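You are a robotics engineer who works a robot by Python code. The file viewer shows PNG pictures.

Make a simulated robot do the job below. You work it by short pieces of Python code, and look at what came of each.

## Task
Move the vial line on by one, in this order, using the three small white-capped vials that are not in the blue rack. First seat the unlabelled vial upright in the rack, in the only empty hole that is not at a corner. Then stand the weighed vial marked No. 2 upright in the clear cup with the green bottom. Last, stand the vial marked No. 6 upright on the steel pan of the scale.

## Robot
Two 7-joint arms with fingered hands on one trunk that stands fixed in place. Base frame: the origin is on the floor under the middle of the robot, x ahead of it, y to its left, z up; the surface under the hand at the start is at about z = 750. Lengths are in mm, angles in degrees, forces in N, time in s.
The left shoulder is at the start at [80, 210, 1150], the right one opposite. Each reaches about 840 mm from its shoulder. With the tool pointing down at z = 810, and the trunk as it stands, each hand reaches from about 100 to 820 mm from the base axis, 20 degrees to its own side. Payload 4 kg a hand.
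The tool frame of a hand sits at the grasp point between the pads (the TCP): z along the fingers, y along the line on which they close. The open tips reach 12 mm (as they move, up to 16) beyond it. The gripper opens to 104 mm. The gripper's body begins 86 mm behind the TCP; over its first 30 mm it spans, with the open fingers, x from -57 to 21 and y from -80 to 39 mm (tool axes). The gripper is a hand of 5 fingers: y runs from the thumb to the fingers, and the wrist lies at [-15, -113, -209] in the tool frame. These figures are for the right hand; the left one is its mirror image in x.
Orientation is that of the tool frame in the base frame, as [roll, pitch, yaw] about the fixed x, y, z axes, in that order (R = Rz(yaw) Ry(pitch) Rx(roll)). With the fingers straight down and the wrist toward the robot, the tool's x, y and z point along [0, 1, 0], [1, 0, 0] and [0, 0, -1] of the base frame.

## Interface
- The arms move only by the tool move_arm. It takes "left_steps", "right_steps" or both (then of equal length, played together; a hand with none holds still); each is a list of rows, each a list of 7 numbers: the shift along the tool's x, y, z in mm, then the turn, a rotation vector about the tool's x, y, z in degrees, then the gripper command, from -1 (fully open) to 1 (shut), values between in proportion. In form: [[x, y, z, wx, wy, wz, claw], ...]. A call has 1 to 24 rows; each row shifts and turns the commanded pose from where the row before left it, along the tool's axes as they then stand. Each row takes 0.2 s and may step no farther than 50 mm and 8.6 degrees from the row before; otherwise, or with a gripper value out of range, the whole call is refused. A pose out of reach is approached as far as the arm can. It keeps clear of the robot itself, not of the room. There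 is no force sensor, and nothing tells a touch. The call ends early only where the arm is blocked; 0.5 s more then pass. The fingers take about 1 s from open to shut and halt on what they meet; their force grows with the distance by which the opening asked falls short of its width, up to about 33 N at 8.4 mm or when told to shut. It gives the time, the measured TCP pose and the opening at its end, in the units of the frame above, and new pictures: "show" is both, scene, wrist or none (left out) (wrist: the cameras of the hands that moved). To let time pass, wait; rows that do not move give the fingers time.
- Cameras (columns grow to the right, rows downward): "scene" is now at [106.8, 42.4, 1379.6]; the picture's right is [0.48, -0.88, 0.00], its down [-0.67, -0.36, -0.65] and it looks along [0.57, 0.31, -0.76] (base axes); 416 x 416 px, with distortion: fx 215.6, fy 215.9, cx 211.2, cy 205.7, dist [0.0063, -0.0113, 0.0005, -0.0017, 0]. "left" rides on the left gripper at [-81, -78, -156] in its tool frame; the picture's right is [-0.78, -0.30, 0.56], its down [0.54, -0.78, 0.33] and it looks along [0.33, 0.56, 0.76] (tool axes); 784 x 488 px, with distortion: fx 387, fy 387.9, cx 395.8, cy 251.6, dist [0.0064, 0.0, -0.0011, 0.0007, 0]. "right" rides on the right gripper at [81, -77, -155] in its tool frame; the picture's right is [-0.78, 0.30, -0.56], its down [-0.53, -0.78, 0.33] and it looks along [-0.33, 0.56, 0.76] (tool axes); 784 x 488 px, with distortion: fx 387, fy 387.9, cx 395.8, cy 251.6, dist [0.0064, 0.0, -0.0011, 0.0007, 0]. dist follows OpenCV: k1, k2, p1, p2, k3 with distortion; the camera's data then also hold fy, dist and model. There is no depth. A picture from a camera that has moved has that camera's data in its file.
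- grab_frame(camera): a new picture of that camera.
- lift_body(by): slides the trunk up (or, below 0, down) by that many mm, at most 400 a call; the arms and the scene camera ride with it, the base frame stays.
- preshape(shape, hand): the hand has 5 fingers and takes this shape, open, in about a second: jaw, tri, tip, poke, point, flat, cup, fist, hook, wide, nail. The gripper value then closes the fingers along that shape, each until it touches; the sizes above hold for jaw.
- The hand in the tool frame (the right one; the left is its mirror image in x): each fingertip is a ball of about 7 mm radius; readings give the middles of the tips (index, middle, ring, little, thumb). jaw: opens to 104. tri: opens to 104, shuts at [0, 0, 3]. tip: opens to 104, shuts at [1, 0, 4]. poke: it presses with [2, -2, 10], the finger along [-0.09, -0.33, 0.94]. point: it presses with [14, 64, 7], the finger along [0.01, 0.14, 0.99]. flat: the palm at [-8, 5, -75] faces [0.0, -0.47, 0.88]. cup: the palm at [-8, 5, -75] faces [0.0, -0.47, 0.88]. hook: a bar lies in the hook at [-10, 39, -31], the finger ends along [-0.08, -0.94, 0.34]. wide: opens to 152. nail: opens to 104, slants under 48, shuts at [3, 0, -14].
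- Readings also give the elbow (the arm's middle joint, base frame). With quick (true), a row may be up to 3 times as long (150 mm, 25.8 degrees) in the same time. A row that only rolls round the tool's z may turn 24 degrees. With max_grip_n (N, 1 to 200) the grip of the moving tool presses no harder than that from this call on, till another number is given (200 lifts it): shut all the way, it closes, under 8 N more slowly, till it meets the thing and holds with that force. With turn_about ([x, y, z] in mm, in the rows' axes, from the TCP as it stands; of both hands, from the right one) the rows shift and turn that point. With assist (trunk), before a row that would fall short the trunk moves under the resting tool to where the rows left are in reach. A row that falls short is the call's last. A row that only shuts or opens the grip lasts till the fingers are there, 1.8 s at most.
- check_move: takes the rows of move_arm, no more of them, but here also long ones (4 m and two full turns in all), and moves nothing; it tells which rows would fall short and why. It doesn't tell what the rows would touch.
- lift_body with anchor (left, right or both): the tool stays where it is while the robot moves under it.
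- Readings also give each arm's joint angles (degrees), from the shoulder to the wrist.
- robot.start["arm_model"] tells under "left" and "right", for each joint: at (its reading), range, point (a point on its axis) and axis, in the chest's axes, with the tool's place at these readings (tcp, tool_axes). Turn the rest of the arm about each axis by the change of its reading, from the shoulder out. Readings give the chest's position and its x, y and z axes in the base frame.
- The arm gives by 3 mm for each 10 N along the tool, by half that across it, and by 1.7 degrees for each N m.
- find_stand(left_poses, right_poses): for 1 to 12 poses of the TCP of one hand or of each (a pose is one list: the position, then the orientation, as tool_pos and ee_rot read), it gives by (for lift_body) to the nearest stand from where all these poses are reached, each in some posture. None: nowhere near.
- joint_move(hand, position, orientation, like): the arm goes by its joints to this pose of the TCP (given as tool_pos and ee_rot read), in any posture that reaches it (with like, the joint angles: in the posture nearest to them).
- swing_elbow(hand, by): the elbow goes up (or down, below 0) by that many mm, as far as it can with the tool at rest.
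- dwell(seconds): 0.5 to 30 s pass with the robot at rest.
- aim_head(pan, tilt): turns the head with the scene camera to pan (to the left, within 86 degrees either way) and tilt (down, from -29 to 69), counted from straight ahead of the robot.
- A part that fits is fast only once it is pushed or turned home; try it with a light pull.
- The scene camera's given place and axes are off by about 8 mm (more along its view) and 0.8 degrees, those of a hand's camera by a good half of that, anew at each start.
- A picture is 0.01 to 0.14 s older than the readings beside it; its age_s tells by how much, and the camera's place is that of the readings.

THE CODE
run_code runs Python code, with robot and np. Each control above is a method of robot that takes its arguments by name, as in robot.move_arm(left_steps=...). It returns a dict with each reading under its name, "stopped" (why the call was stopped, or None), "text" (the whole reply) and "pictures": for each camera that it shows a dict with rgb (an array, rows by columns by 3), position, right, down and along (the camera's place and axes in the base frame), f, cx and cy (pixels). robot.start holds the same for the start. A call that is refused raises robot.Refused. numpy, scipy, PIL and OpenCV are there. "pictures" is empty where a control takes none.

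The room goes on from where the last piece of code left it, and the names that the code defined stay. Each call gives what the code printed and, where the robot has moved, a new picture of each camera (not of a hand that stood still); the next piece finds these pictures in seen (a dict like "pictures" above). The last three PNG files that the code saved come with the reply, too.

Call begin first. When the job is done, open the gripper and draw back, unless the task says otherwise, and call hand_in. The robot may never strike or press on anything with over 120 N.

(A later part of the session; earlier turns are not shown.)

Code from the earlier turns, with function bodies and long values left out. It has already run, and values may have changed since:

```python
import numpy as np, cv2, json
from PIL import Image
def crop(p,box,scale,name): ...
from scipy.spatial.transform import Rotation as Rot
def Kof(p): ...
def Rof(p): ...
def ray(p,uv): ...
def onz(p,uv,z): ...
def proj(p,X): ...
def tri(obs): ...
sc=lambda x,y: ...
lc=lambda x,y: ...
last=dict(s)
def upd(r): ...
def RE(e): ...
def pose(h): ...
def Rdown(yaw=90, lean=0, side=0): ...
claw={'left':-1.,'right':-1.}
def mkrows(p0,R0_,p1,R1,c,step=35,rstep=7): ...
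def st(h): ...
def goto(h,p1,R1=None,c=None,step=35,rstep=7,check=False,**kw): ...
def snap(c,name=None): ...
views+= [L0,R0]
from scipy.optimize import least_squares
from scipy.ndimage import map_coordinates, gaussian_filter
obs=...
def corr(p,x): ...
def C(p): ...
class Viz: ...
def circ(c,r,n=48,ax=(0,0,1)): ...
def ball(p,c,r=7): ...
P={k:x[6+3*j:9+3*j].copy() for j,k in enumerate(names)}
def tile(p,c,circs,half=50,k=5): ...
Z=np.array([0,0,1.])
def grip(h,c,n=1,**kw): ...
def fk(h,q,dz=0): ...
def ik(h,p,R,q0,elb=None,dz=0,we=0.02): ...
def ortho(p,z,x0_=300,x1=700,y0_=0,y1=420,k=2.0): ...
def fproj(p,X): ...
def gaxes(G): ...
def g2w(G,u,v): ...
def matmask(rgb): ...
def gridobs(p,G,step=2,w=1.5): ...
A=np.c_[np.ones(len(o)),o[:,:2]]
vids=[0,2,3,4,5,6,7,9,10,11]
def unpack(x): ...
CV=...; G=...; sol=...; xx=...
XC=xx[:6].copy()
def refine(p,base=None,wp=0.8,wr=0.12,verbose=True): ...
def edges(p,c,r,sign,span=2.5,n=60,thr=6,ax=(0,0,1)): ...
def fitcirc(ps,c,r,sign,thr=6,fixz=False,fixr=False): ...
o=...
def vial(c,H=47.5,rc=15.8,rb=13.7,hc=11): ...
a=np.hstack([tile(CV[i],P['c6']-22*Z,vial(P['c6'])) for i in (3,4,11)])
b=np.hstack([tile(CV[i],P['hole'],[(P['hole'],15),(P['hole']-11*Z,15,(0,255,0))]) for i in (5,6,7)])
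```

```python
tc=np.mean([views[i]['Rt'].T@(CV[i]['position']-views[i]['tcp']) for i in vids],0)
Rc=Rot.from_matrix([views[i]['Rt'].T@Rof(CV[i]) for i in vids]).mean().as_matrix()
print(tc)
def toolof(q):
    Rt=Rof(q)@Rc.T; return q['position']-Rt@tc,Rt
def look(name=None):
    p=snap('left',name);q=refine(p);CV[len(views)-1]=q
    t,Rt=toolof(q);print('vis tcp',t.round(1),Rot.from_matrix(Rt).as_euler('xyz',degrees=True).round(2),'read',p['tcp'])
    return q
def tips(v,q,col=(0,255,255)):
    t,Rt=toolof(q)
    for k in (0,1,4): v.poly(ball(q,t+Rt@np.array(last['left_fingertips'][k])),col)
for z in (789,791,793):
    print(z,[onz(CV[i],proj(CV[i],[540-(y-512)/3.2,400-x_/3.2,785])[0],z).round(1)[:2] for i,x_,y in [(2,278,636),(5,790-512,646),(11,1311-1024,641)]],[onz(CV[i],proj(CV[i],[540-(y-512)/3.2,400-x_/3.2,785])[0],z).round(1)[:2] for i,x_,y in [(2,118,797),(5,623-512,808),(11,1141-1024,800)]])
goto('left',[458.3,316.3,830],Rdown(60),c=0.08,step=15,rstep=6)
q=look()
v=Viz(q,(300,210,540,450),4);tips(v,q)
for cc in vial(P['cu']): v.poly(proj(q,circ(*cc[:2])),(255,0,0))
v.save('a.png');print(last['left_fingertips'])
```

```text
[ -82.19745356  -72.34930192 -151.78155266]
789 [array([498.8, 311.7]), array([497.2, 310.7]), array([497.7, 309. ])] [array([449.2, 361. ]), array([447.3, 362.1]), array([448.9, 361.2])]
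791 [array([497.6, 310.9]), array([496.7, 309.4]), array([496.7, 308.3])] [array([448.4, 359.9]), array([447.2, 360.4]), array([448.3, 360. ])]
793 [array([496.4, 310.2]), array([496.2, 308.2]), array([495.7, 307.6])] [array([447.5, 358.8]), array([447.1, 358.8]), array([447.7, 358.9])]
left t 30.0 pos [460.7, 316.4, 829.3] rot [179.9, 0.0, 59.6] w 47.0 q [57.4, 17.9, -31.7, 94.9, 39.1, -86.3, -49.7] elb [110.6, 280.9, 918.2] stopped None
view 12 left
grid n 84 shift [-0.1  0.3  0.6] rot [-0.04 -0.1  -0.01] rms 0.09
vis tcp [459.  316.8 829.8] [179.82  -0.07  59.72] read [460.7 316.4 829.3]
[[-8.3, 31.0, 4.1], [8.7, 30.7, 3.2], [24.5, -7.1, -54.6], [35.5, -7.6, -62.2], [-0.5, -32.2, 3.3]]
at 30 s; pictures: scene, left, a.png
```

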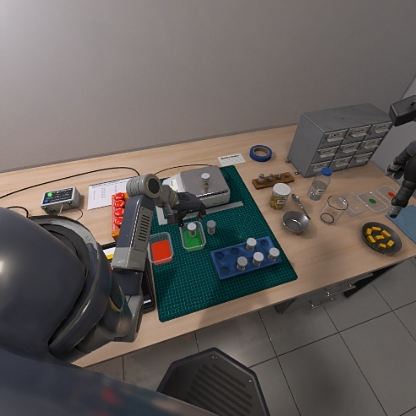

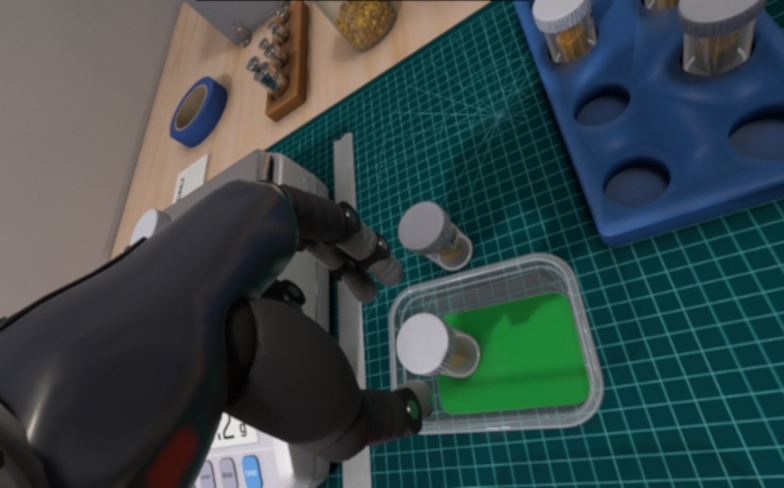

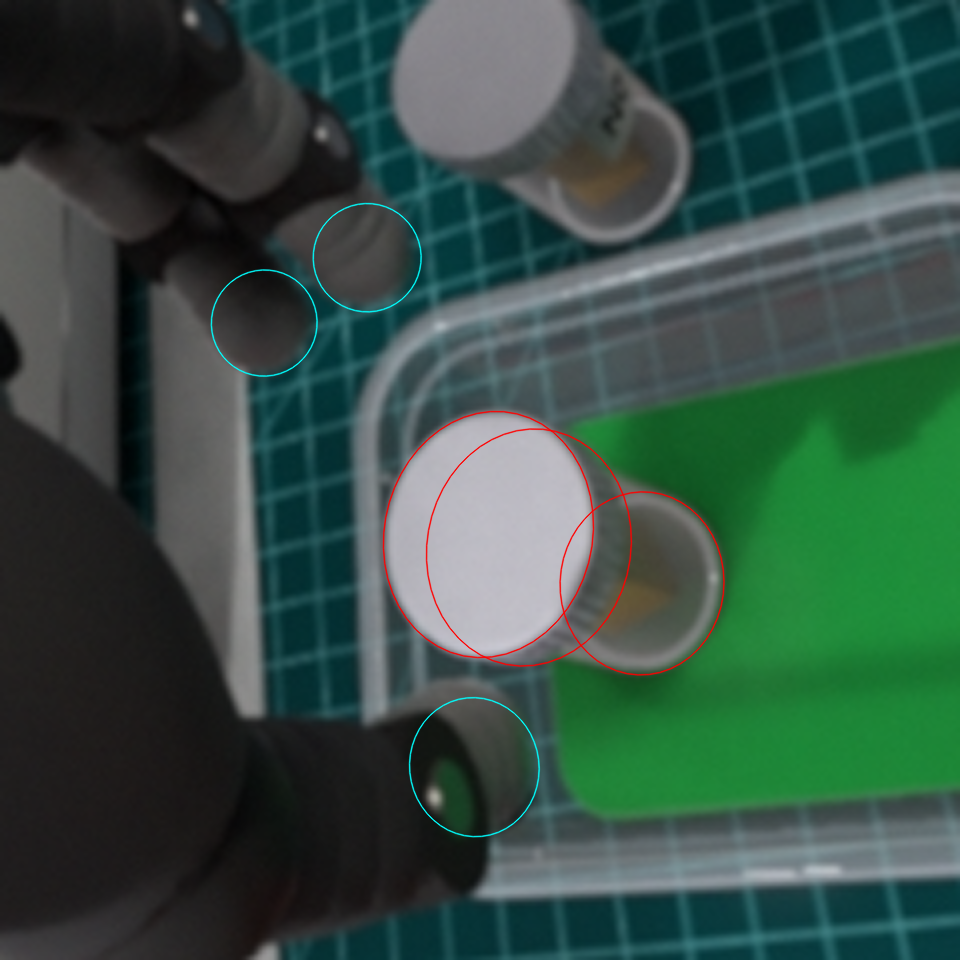

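```python
def shift(h,d,n=1,c=None,w=None,**kw):
    # base-frame shift of the commanded pose (w: base-frame rotvec, deg)
    _,R=pose(h)
    if c is not None: claw[h]=c
    dt=R.T@np.array(d,float)/n; wt=R.T@np.array(w if w is not None else [0,0,0.])/n
    r=upd(robot.move_arm(**{h+'_steps':[[*map(float,dt),*map(float,wt),claw[h]]]*n},**kw));st(h);return r
grip('left',0.2,1)
t,Rt=toolof(q); goal=P['cu']-0.8*Rt[:,1]; goal[2]=812
shift('left',goal-t,3)
q=look(); t,Rt=toolof(q); goal[2]=803.2
print(goal-t)
shift('left',goal-t,3)
q=look()
v=Viz(q,(300,210,540,450),4);tips(v,q)
for cc in vial(P['cu']): v.poly(proj(q,circ(*cc[:2])),(255,0,0))
v.save('a.png');print(last['left_fingertips'],goal)
```

```text
c 0.2 w 39.9 [[-8.0, 27.8, 4.4], [9.4, 27.4, 4.1], [24.5, -7.1, -54.6], [36.9, -7.7, -62.0], [1.5, -28.7, 3.1]] None
left t 31.9 pos [457.3, 316.3, 811.6] rot [179.9, 0.0, 59.7] w 40.5 q [57.6, 16.2, -31.7, 93.1, 38.5, -83.9, -51.9] elb [108.4, 272.2, 916.8] stopped None
view 13 left
grid n 79 shift [-0.3  0.8 -0. ] rot [ 0.1  -0.07  0.03] rms 0.09
vis tcp [457.9 316.5 812.4] [179.89  -0.07  59.69] read [457.3 316.3 811.6]
[-0.268669    0.18056301 -9.16200761]
left t 33.0 pos [456.7, 316.1, 803.2] rot [179.9, 0.1, 59.7] w 40.6 q [57.8, 15.4, -31.6, 92.0, 38.3, -82.7, -53.2] elb [106.9, 270.4, 918.9] stopped None
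view 14 left
grid n 75 shift [-1.2 -0.7  0.2] rot [ 0.02 -0.03 -0.05] rms 0.09
vis tcp [457.2 316.5 802.7] [179.85   0.    59.7 ] read [456.7 316.1 803.2]
[[-8.0, 27.8, 4.4], [9.4, 27.4, 4.1], [24.5, -7.1, -54.6], [36.9, -7.7, -62.0], [0.5, -29.4, 3.0]] [457.58914557 316.66335386 803.2       ]
at 33 s; pictures: scene, left, a.png
```

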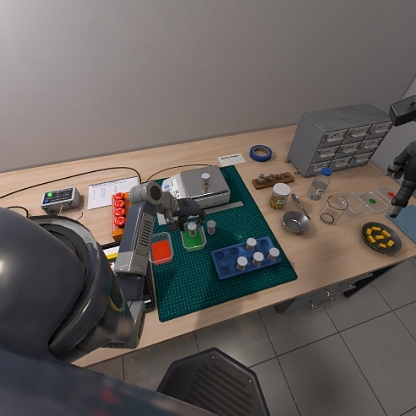

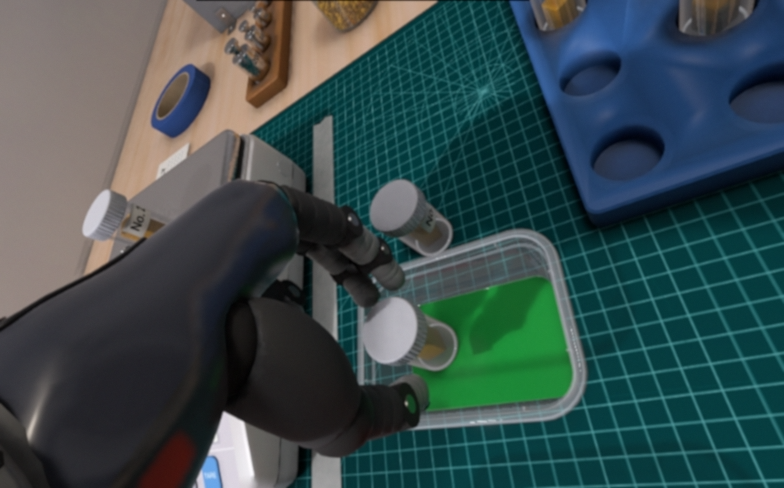

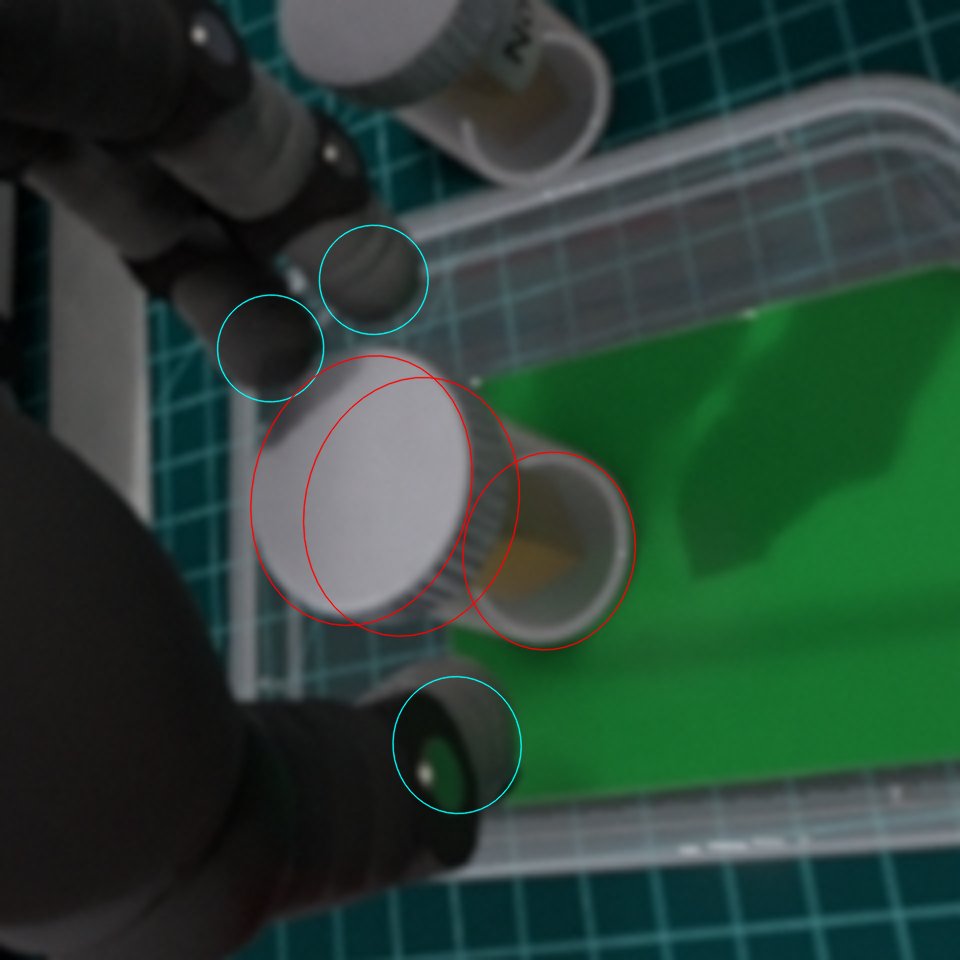

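```python
Image.fromarray(np.hstack([ortho(CV[i],792.5,380,540,240,400,4.5) for i in (12,14)])).save('b.png')
grip('left',1,1,max_grip_n=7)
grip('left',1,2)
q=look()
v=Viz(q,(300,210,540,450),4);tips(v,q)
for cc in vial(P['cu']): v.poly(proj(q,circ(*cc[:2])),(255,0,0))
v.save('a.png')
```

```text
c 1 w 26.0 [[-9.7, 18.1, 3.6], [9.0, 18.3, 3.2], [25.6, -7.2, -57.0], [35.8, -7.8, -62.8], [-0.6, -21.8, 1.9]] None
c 1 w 25.1 [[-9.7, 18.1, 3.6], [8.9, 19.9, 4.0], [25.3, -7.1, -62.3], [35.6, -6.3, -67.0], [0.0, -20.6, 2.5]] None
view 15 left
grid n 75 shift [-1.2 -0.8  0.3] rot [ 0.03 -0.03 -0.04] rms 0.1
vis tcp [457.3 316.4 802.8] [179.86  -0.04  59.68] read [456.9 316.1 803.2]
at 35 s; pictures: scene, left, b.png, a.png
```

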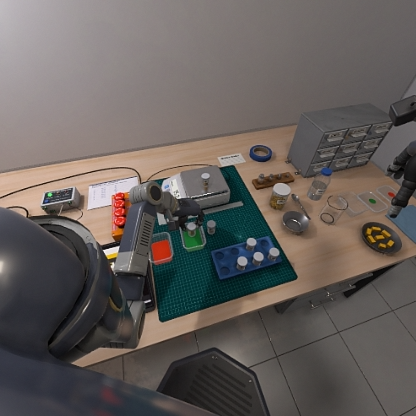

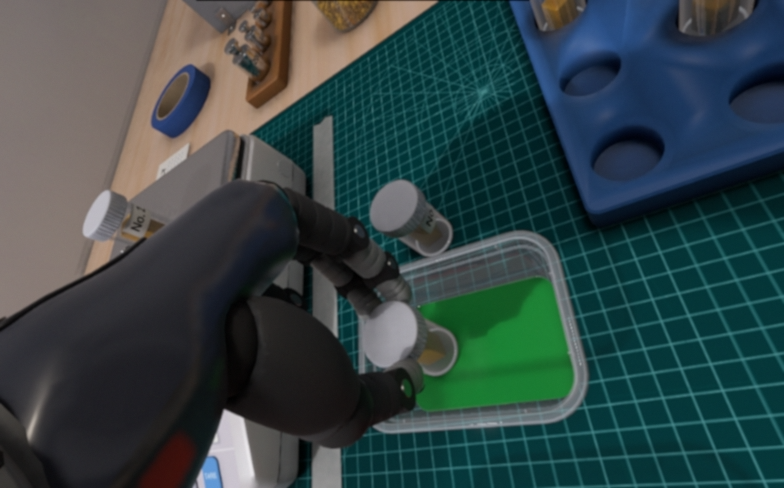

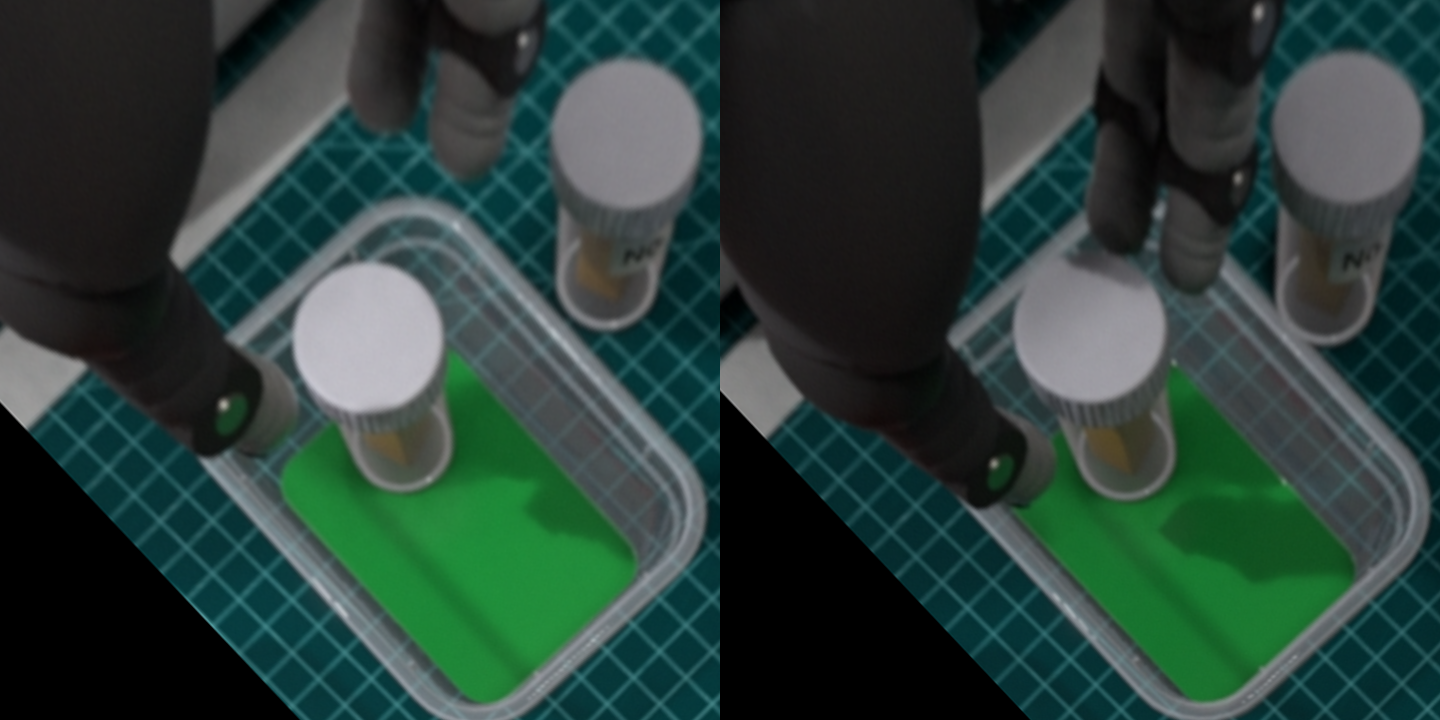

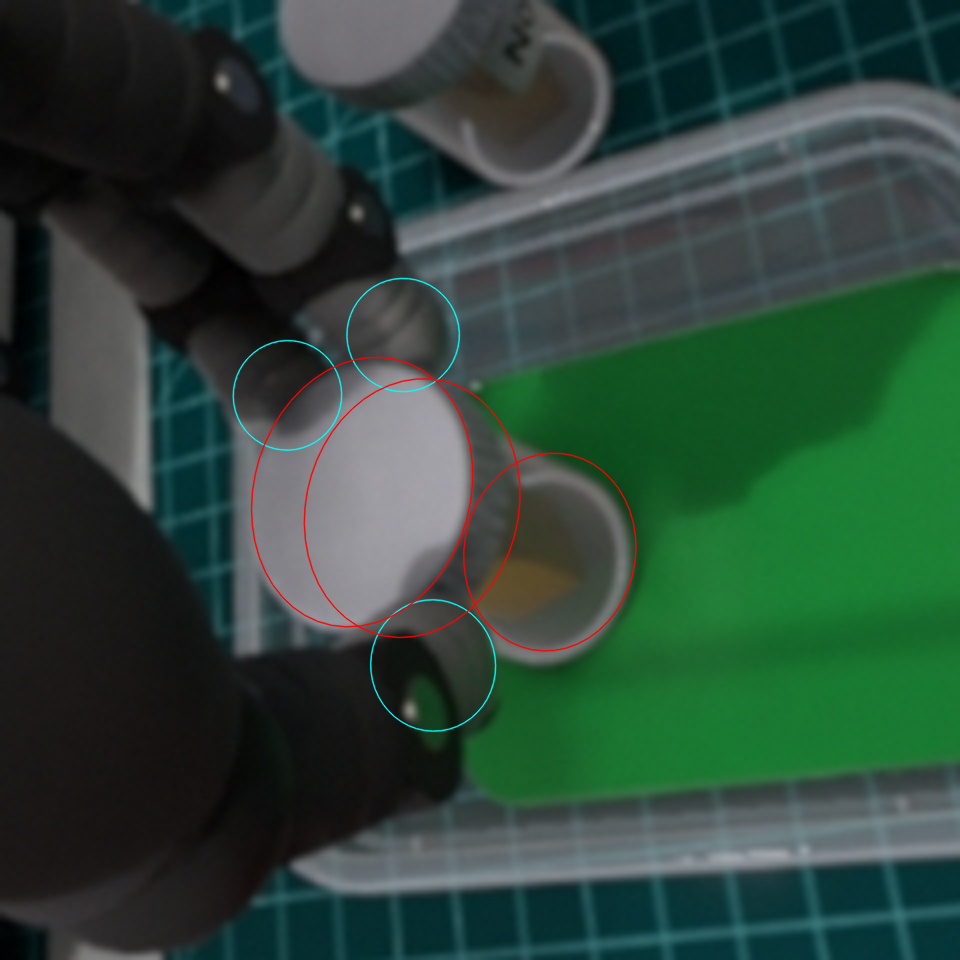

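```python
shift('left',[0,0,15],3)
q=look()
shift('left',[0,0,55],5)
q=look()
t,Rt=toolof(q)
t15,R15=toolof(CV[15])
cap_t=R15.T@(P['cu']-t15);print(cap_t)
v=Viz(q,(320,260,500,440),5)
for cc in vial(t+Rt@cap_t): v.poly(proj(q,circ(*cc[:2])),(255,0,0))
v.save('a.png');print(last['left_fingertips'])
```

```text
left t 36.1 pos [457.7, 315.9, 817.1] rot [179.9, 0.1, 59.7] w 25.1 q [59.7, 16.9, -34.4, 93.8, 39.2, -84.2, -50.7] elb [106.9, 275.4, 919.1] stopped None
view 16 left
grid n 81 shift [-0.7  0.9 -0.3] rot [ 0.07 -0.04 -0.04] rms 0.1
vis tcp [457.5 316.  817.4] [179.89  -0.06  59.68] read [457.7 315.9 817.1]
left t 37.5 pos [457.2, 317.4, 872.9] rot [179.9, 0.0, 59.7] w 25.1 q [58.2, 22.3, -32.9, 99.5, 41.5, -92.0, -43.7] elb [121.3, 298.4, 926.5] stopped None
view 17 left
grid n 89 shift [-0.   0.3 -0.6] rot [ 0.06 -0.01  0.01] rms 0.1
vis tcp [456.9 316.7 872.8] [179.9   -0.09  59.69] read [457.2 317.4 872.9]
[ 0.34680912  0.96574631 -1.25797969]
[[-9.7, 18.1, 3.6], [8.9, 19.9, 4.0], [24.9, -5.5, -66.1], [36.7, -5.3, -70.2], [0.0, -20.6, 2.5]]
at 38 s; pictures: scene, left, a.png
```

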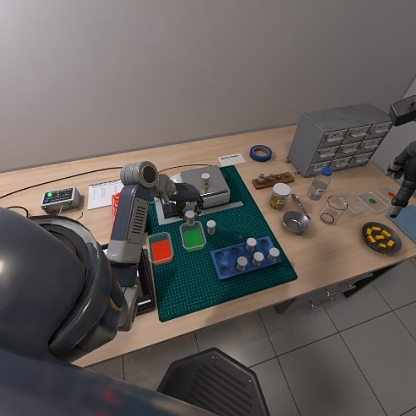

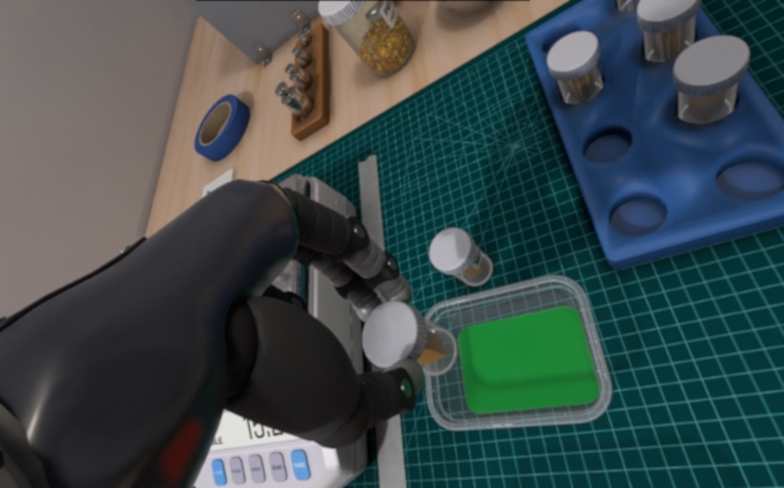

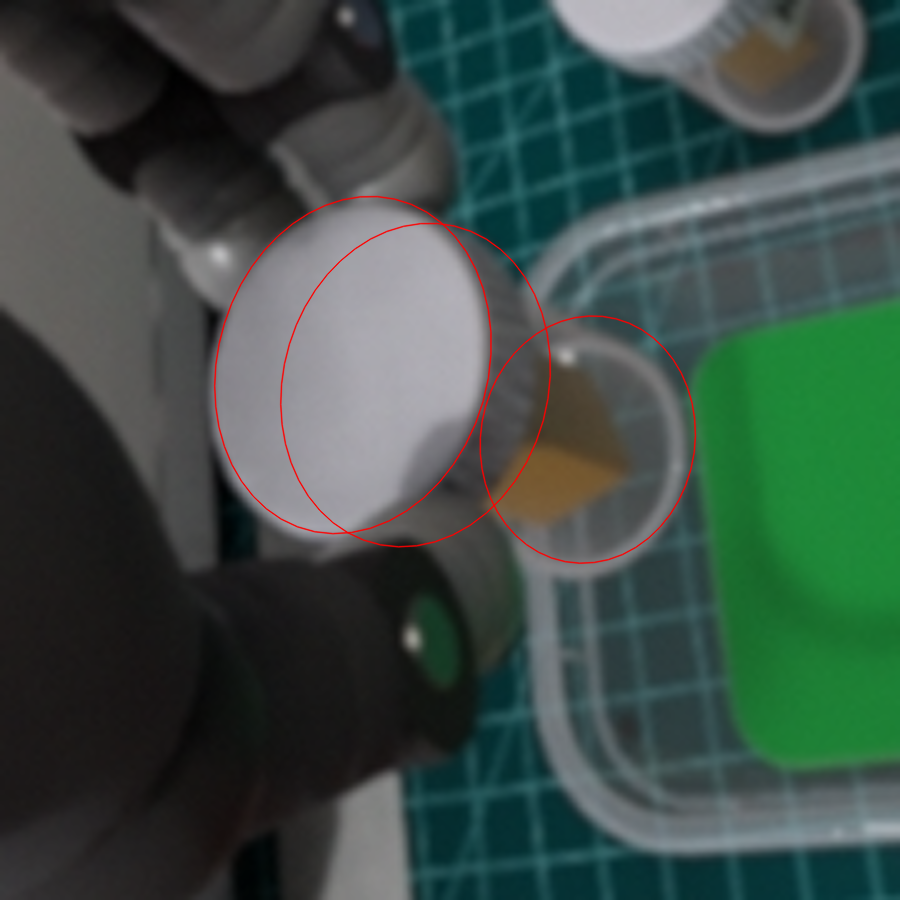

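```python
goto('left',[460.4,146.2,872],Rdown(90),step=20,rstep=4)
q=look()
t,Rt=toolof(q)
shift('left',np.array([460.4,146.2,835])-t,4)
q=look()
t,Rt=toolof(q)
v=Viz(q,(340,280,520,440),6)
def inhand(t,Rt,cap,bot): 
    ax=Rt@(bot-cap);return [(t+Rt@cap,15.8,(255,0,0),ax),(t+Rt@bot,13.7,(0,255,0),ax)]
cap_t=np.array([0.6,0.0,-1.26]);bot_t=np.array([0.8,-1.0,46.24])
for cc in inhand(t,Rt,cap_t,bot_t): v.poly(proj(q,circ(*cc[:2],ax=cc[3])),cc[2])
v.poly(proj(q,circ(P['hole'],15)),(255,255,0))
v.save('a.png');print(last['left_fingertips'])
```

```text
left t 39.7 pos [461.1, 144.0, 871.7] rot [179.7, 0.1, 90.0] w 25.4 q [31.1, 11.1, -46.4, 113.0, -2.4, -84.6, 16.8] elb [109.5, 246.5, 911.9] stopped None
view 18 left
grid n 51 shift [0.3 0.1 0.4] rot [ 0.05 -0.01  0.  ] rms 0.1
vis tcp [461.2 143.6 872.1] [179.63   0.01  90.01] read [461.1 144.  871.7]
left t 40.9 pos [459.6, 146.2, 834.8] rot [179.7, 0.1, 89.9] w 25.4 q [33.2, 4.9, -45.5, 109.5, -4.5, -76.4, 12.9] elb [80.2, 227.5, 910.6] stopped None
view 19 left
grid n 45 shift [ 0. -0. -0.] rot [ 0.01 -0.06 -0.01] rms 0.09
vis tcp [459.7 147.6 835.2] [179.63   0.16  89.87] read [459.6 146.2 834.8]
[[-8.9, 17.3, 4.3], [8.7, 18.3, 3.2], [25.1, -3.6, -65.3], [36.9, -5.3, -71.0], [-0.6, -21.8, 2.9]]
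at 41 s; pictures: scene, left, a.png
```

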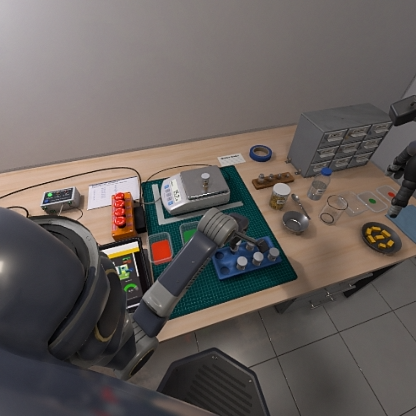

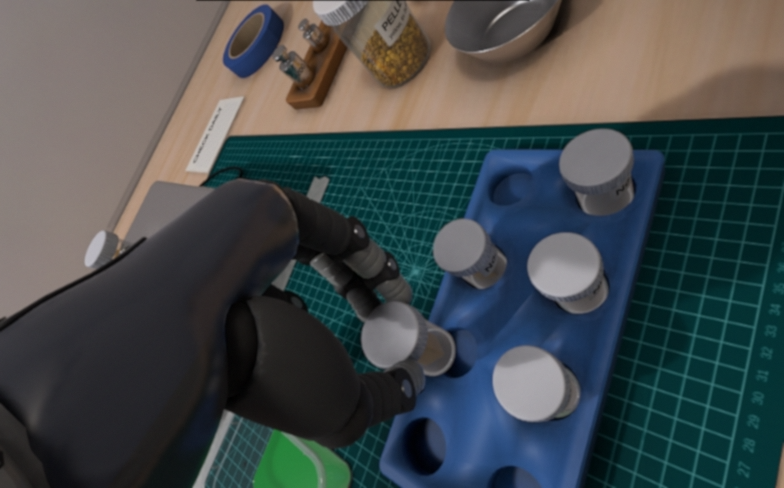

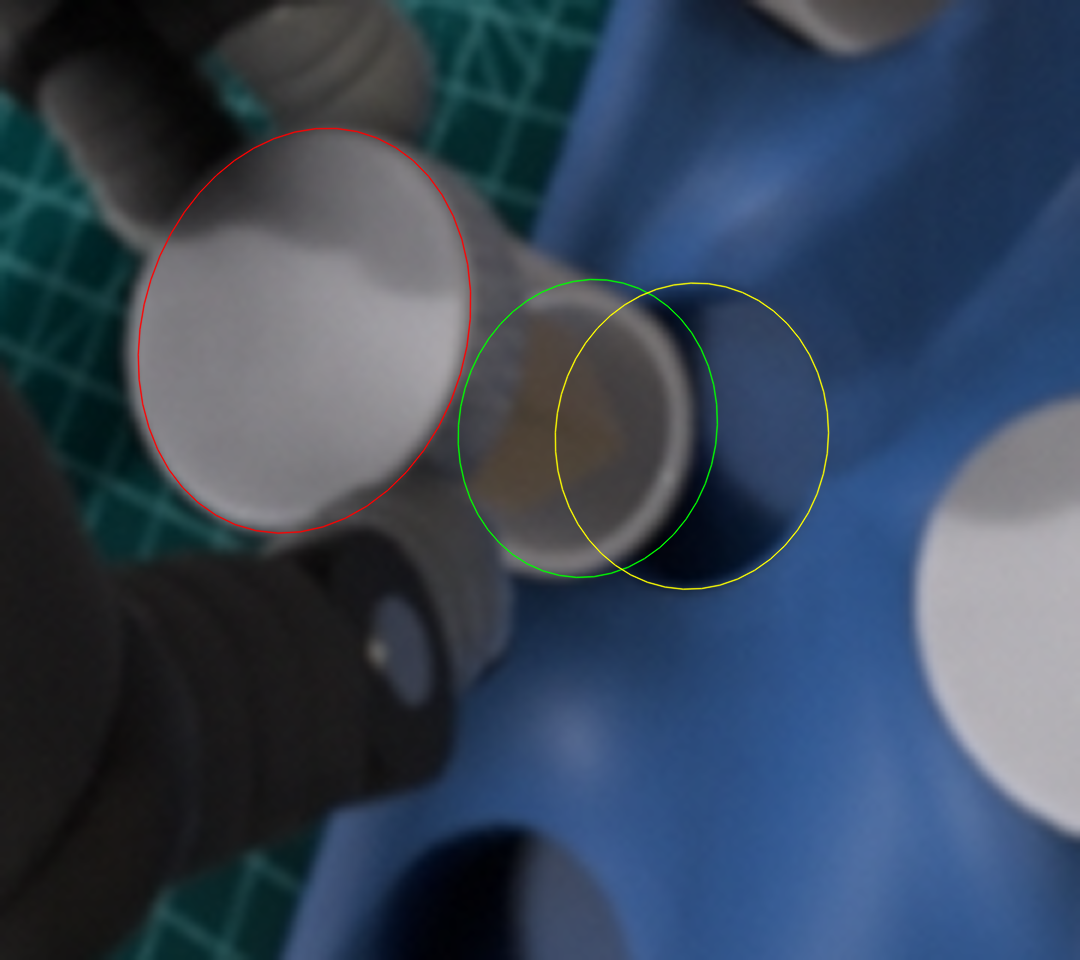

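```python
def toolcam(p):
    q=dict(p);q['position']=tc.copy();q['right'],q['down'],q['along']=Rc.T;return q
def fit_arc(p,c,r,ax,sel,sign=-1,thr=4,its=3,ch=None,fitr=False):
    # circle in a plane z=c[2] (approx), free x,y ; sel(u)->bool picks the arc
    g=gaussian_filter(p['rgb'].astype(float).mean(-1) if ch is None else p['rgb'][...,ch].astype(float),0.6)
    c=np.array(c,float);ax=np.array(ax,float)/np.linalg.norm(ax)
    for it in range(its):
        span=3.0 if it==0 else 1.5
        U=[];d=[];E=[]
        for u in circ([0,0,0],1,90,ax):
            if not sel(u): continue
            t=np.linspace(-span,span,49);uv=fproj(p,c+np.outer(r+t,u))
            I=map_coordinates(g,uv[:,::-1].T,order=1);dd=gaussian_filter(np.gradient(I,t),2)*sign;j=dd.argmax()
            if 2<j<46 and dd[j]>thr: U.append(u[:2]);d.append(t[j]);E.append(uv[j])
        U=np.array(U);d=np.array(d)
        so=least_squares(lambda e:U@e[:2]+(e[2] if fitr else 0)-d,np.zeros(3 if fitr else 2),loss='soft_l1',f_scale=0.2);c[:2]+=so.x[:2]
        if fitr: r+=so.x[2]
    return c,r,len(d),np.median(np.abs(so.fun)),np.array(E)
ang=lambda u:np.degrees(np.arctan2(u[1],u[0]))%360
def held(i,cap,bot,show=False):
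    p=toolcam(views[i]);ax=bot-cap
    a=fit_arc(p,cap,15.8,ax,lambda u:ang(u)<50 or ang(u)>290 or 130<ang(u)<230)
    b=fit_arc(p,bot,13.7,ax,lambda u:125<ang(u)<285,ch=0)
    print(i,'cap',a[0].round(2),a[2],round(a[3],2),'bot',b[0].round(2),b[2],round(b[3],2))
    v=Viz(p,(350,285,480,395),5)
    v.poly(proj(p,circ(a[0],15.8,ax=ax)),(255,0,0));v.poly(proj(p,circ(b[0],13.7,ax=ax)),(0,255,0));v.dot(a[4],(255,255,0));v.dot(b[4],(255,255,0))
    return a[0],b[0],v.im
t14,R14=toolof(CV[14]);print('standing',(R14.T@(P['cu']-t14)).round(2),(R14.T@(P['cu']-47.5*Z-t14)).round(2))
o14=held(14,np.array([0.5,2,-1.35]),np.array([0.5,2,46.15]))
oo=[held(i,cap_t,bot_t+[0.7,0,0]) for i in (15,16,17,18,19)]
Image.fromarray(np.vstack([np.hstack([o14[2],oo[0][2]]),np.hstack([oo[3][2],oo[4][2]])])).save('a.png')
```

```text
standing [ 0.3   1.09 -1.45] [ 0.31  0.97 46.05]
14 cap [ 0.24  2.35 -1.35] 45 0.12 bot [ 0.75  2.12 46.15] 40 0.06
15 cap [ 1.08  0.85 -1.26] 45 0.12 bot [ 1.91 -0.37 46.24] 40 0.06
16 cap [ 1.04  0.74 -1.26] 54 0.12 bot [ 1.93 -0.38 46.24] 40 0.07
17 cap [ 1.03  0.69 -1.26] 55 0.12 bot [ 2.11 -0.34 46.24] 40 0.07
18 cap [ 0.65  0.52 -1.26] 55 0.2 bot [ 3.13  0.02 46.24] 40 0.12
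19 cap [ 0.99  0.5  -1.26] 54 0.17 bot [ 3.25  0.01 46.24] 40 0.07
at 41 s; pictures: a.png
```

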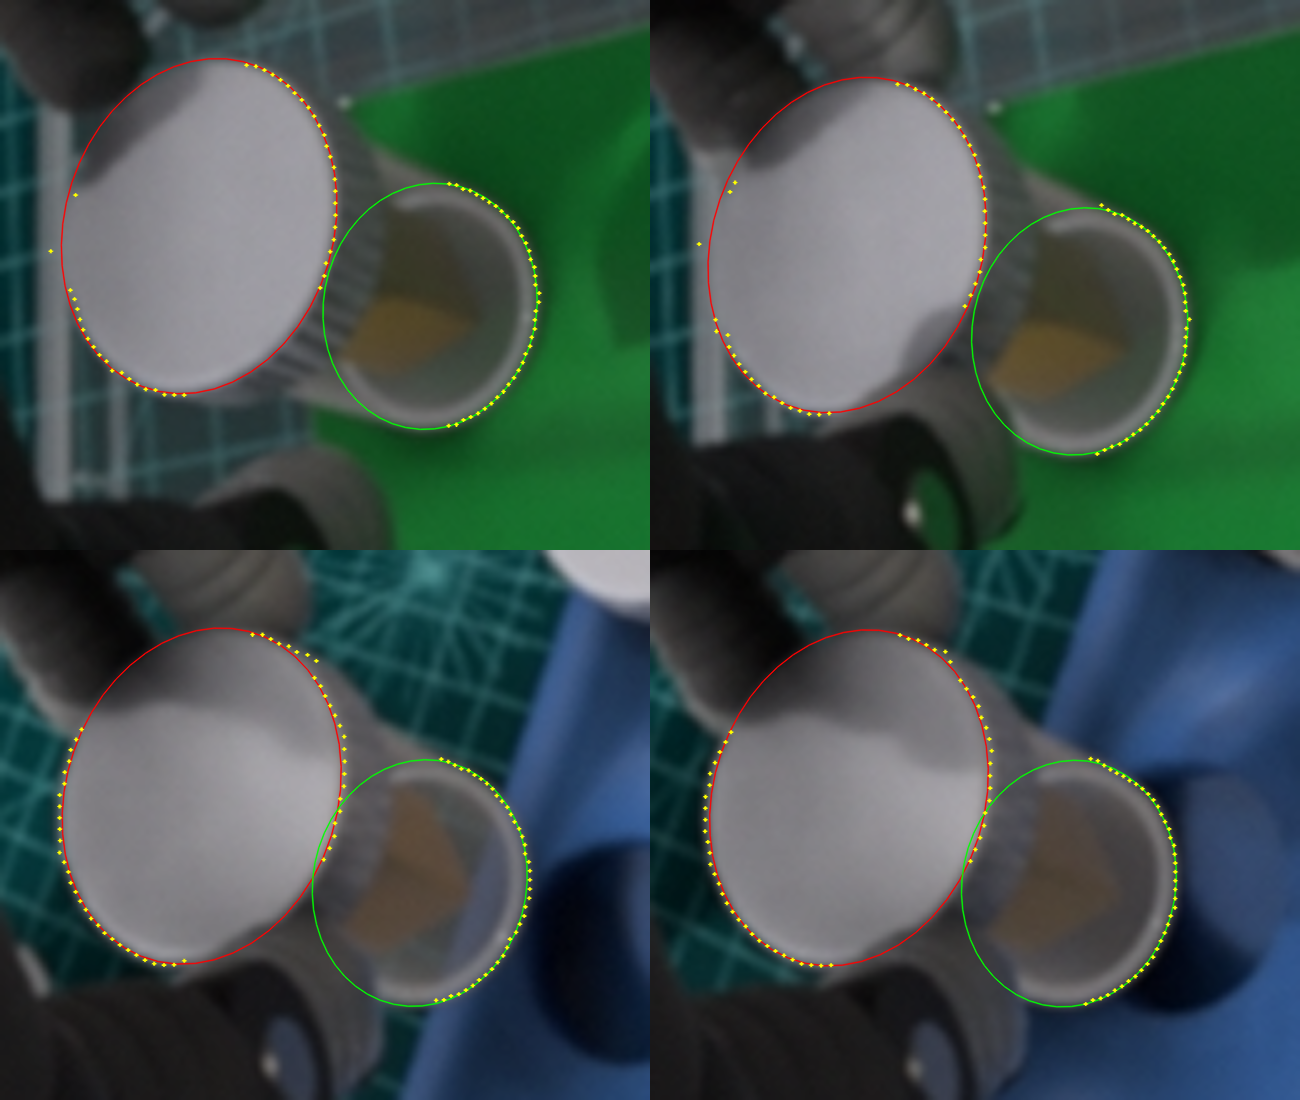

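```python
t12,R12=toolof(CV[12]);ca=R12.T@(P['cu']-t12);bo=R12.T@(P['cu']-47.5*Z-t12);print('standing',ca.round(2),bo.round(2))
o12=held(12,ca,bo)
def want(cap,bot,target,yaw):
    # tool pose that makes the vial vertical with its bottom centre at target
    a=(bot-cap)/np.linalg.norm(bot-cap)
    w=np.cross(a,[0,0,1.]);Ra=Rot.from_rotvec(w).as_matrix()
    R=Rdown(yaw)@Ra
    return np.array(target)-R@bot,R
def servo(q,tg,Rg,n=2):
    t,Rt=toolof(q)
    w=Rot.from_matrix(Rg@Rt.T).as_rotvec(degrees=True)
    print('move',(tg-t).round(2),w.round(2))
    return shift('left',tg-t,n,w=w)
def report(q,cap,bot):
    t,Rt=toolof(q);c_,b_=t+Rt@cap,t+Rt@bot
    print('cap',c_.round(2),'bot',b_.round(2),'tilt',np.degrees((c_-b_)[:2]/47.5).round(1));return c_,b_
bias=(o12[1]-bo);print('bias',bias)
cap_t,bot_t=oo[-1][0],oo[-1][1]-bias
tg,Rg=want(cap_t,bot_t,P['hole']+[0,0,5],90)
servo(q,tg,Rg,3)
q=look();o=held(len(views)-1,cap_t,bot_t);cap_t,bot_t=o[0],o[1]-bias
report(q,cap_t,bot_t);print(P['hole'])
def showheld(q,extra=[],name='a.png'):
    t,Rt=toolof(q);v=Viz(q,(340,280,520,440),6)
    for cc in inhand(t,Rt,cap_t,bot_t): v.poly(proj(q,circ(*cc[:2],ax=cc[3])),cc[2])
    for c_,r_ in extra: v.poly(proj(q,circ(c_,r_)),(255,255,0))
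    v.save(name)
showheld(q,[(P['hole'],15)])
```

```text
standing [-0.86 -0.47 25.69] [-0.92 -0.61 73.19]
12 cap [-0.97 -0.5  25.69] 55 0.19 bot [-0.51 -0.08 73.19] 40 0.09
bias [0.41015437 0.53110701 0.        ]
move [  0.23  -2.44 -14.56] [-2.07 -0.87  0.12]
left t 41.8 pos [460.1, 145.0, 819.7] rot [178.9, 1.9, 90.3] w 25.4 q [34.1, 2.0, -44.6, 107.9, -4.3, -71.5, 11.9] elb [67.3, 219.9, 911.2] stopped None
view 20 left
grid n 42 shift [ 0.6 -0.3 -0.5] rot [ 0.02 -0.06 -0.01] rms 0.08
vis tcp [460.2 145.1 820.1] [178.86   1.91  90.28] read [460.1 145.  819.7]
20 cap [ 0.99  0.58 -1.26] 54 0.13 bot [ 3.52  0.02 46.24] 40 0.06
cap [460.73 146.11 821.32] bot [460.59 146.65 773.77] tilt [ 0.2 -0.7]
[460.37 146.16 769.29]
at 42 s; pictures: scene, left, a.png
```

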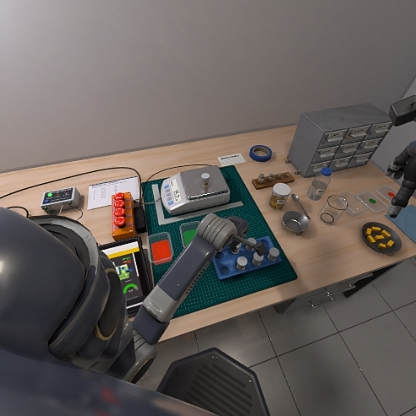

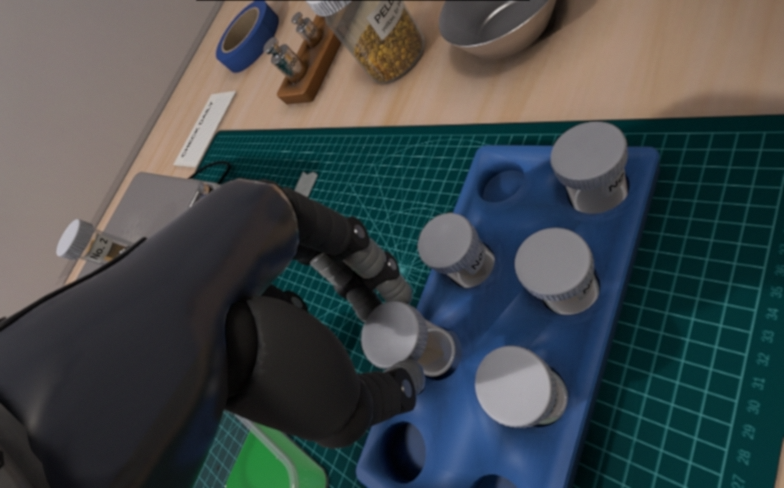

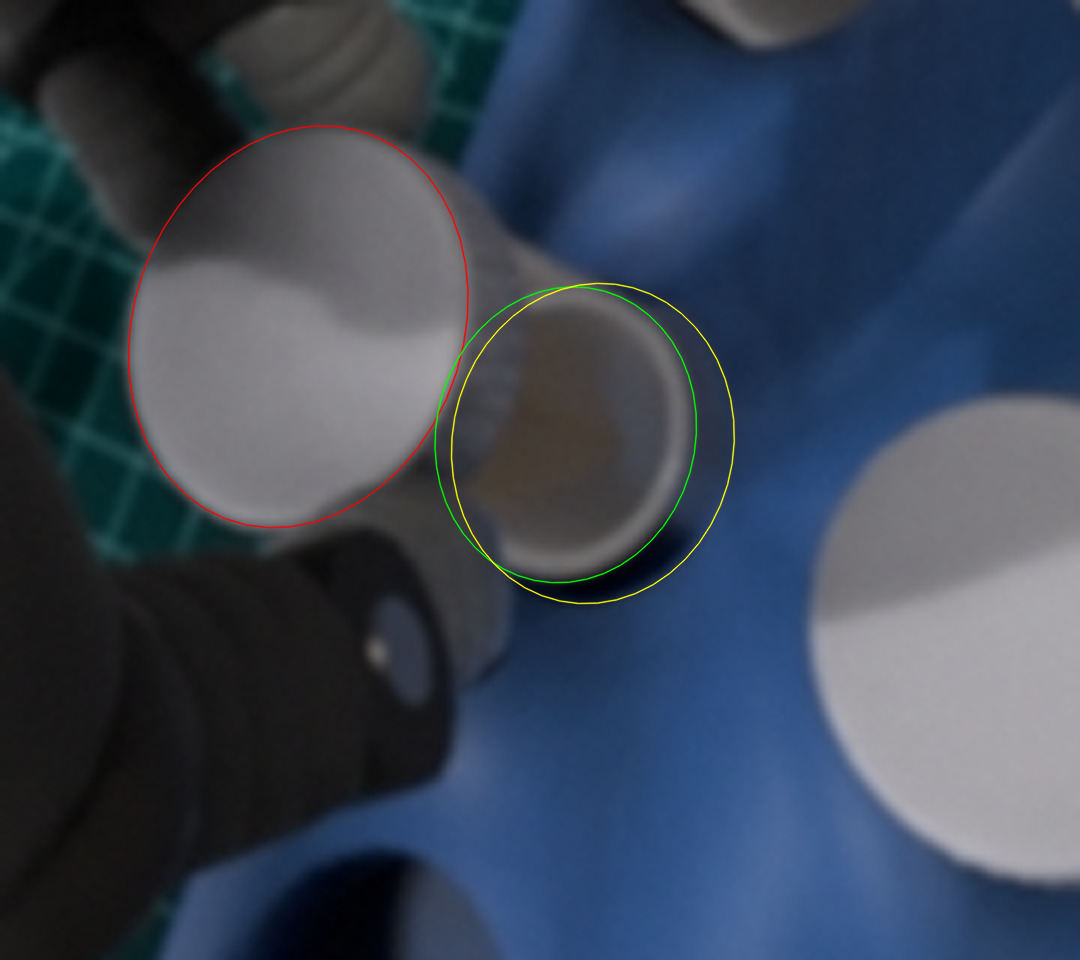

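```python
shift('left',[-0.2,-0.5,-3],2)
q=look();o=held(len(views)-1,cap_t,bot_t);cap_t,bot_t=o[0],o[1]-bias
c_,b_=report(q,cap_t,bot_t)
d=P['hole']-b_
if np.linalg.norm(d[:2])<0.9:
    shift('left',[d[0],d[1],-6],3)
    q=look();o=held(len(views)-1,cap_t,bot_t);cap_t,bot_t=o[0],o[1]-bias
    c_,b_=report(q,cap_t,bot_t)
showheld(q,[(P['hole'],15)])
```

```text
left t 42.7 pos [459.5, 143.4, 816.7] rot [178.9, 1.9, 90.3] w 25.4 q [34.1, 1.5, -44.6, 107.6, -4.6, -70.9, 11.8] elb [68.6, 218.0, 904.7] stopped None
view 21 left
grid n 42 shift [-2.1  0.4  0.4] rot [-0.   -0.11  0.01] rms 0.07
vis tcp [459.7 144.3 817.6] [178.96   1.76  90.31] read [459.5 143.4 816.7]
21 cap [ 0.96  0.53 -1.26] 54 0.12 bot [ 3.53  0.06 46.24] 40 0.06
cap [460.2  145.29 818.82] bot [460.06 145.99 771.27] tilt [ 0.2 -0.8]
left t 43.6 pos [460.1, 143.3, 811.7] rot [179.1, 2.0, 90.3] w 25.4 q [34.2, 1.0, -44.3, 106.8, -4.7, -69.7, 11.4] elb [67.0, 217.6, 906.5] stopped None
view 22 left
grid n 43 shift [0.4 0.9 0.2] rot [ 0.11 -0.09  0.09] rms 0.11
vis tcp [460.  144.9 811.6] [178.92   1.85  90.3 ] read [460.1 143.3 811.7]
22 cap [ 0.99  0.55 -1.26] 54 0.06 bot [ 3.53  0.29 46.24] 40 0.09
cap [460.57 145.89 812.88] bot [460.67 146.48 765.32] tilt [-0.1 -0.7]
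at 44 s; pictures: scene, left, a.png
```

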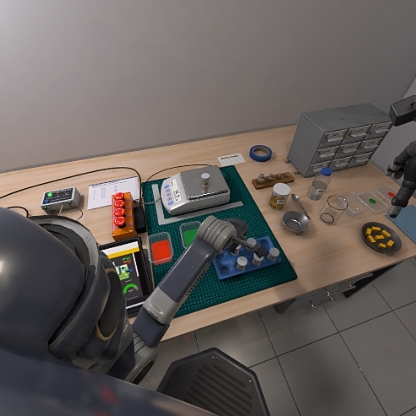

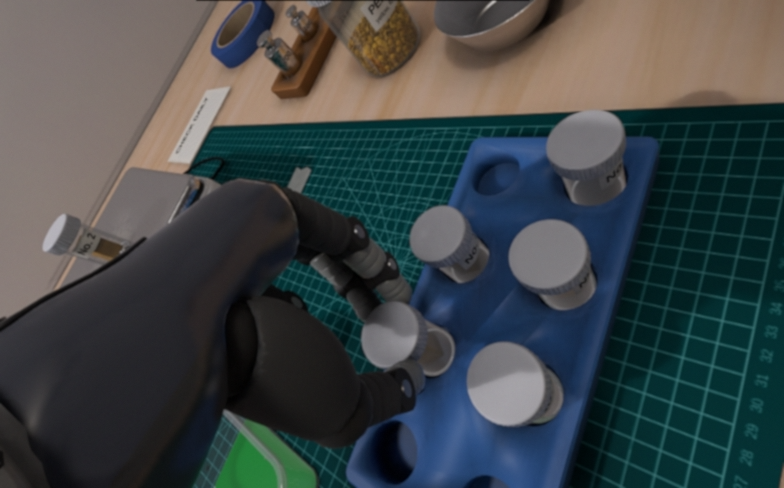

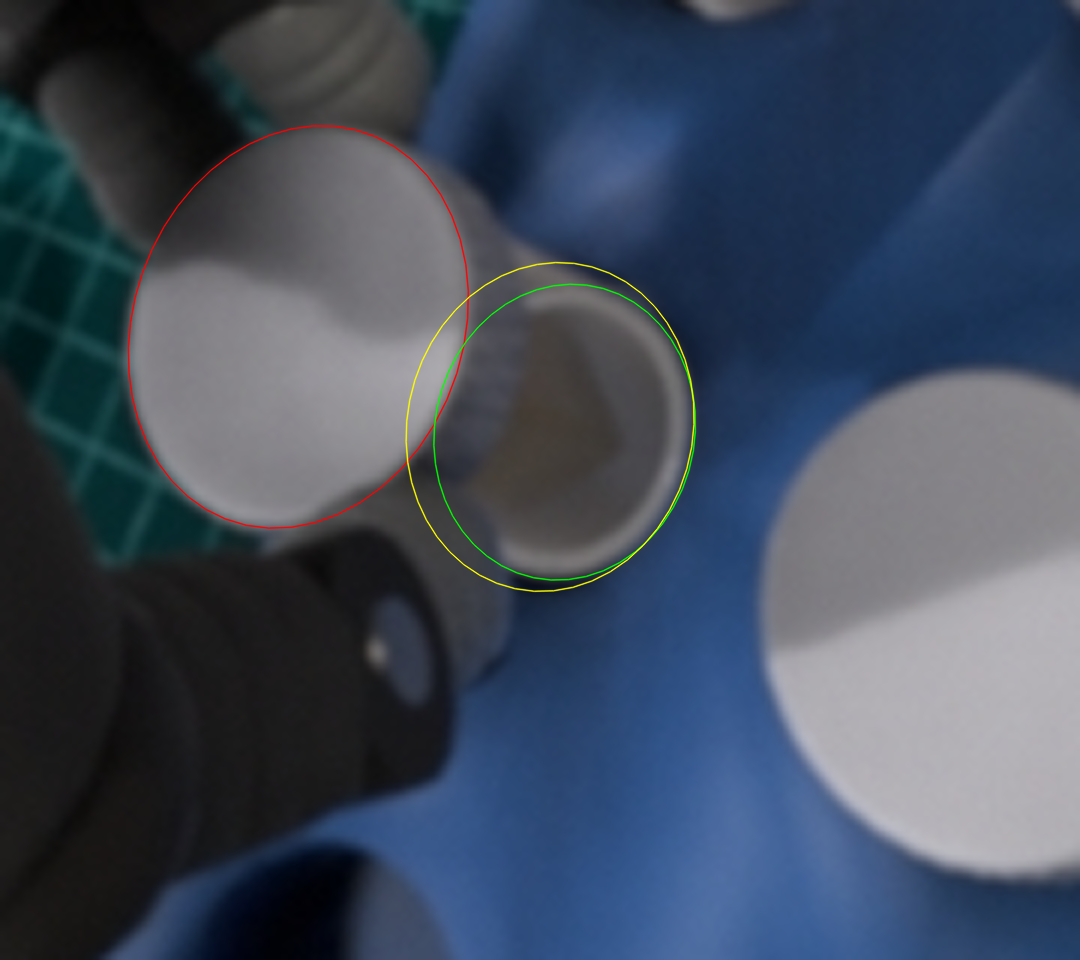

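```python
shift('left',[-0.2,0,-7.0],4)
q=look();o=held(len(views)-1,cap_t,bot_t)
c_,b_=report(q,o[0],bot_t)
showheld(q,[(P['hole'],15),(P['r1'],15.8),(P['r2'],15.8)])
```

```text
left t 44.7 pos [459.1, 144.4, 804.1] rot [178.9, 1.8, 90.3] w 24.6 q [34.3, 0.3, -44.1, 105.8, -4.9, -68.1, 11.0] elb [62.3, 213.5, 909.7] stopped None
view 23 left
grid n 42 shift [-0.5 -0.8  0.4] rot [ 0.06 -0.07 -0.04] rms 0.11
vis tcp [460.2 144.9 804.7] [178.89   1.8   90.29] read [459.1 144.4 804.1]
23 cap [ 0.8   0.83 -1.26] 53 0.2 bot [ 5.05  3.72 46.24] 35 0.2
cap [461.01 145.71 805.93] bot [460.86 146.54 758.37] tilt [ 0.2 -1. ]
at 45 s; pictures: scene, left, a.png
```

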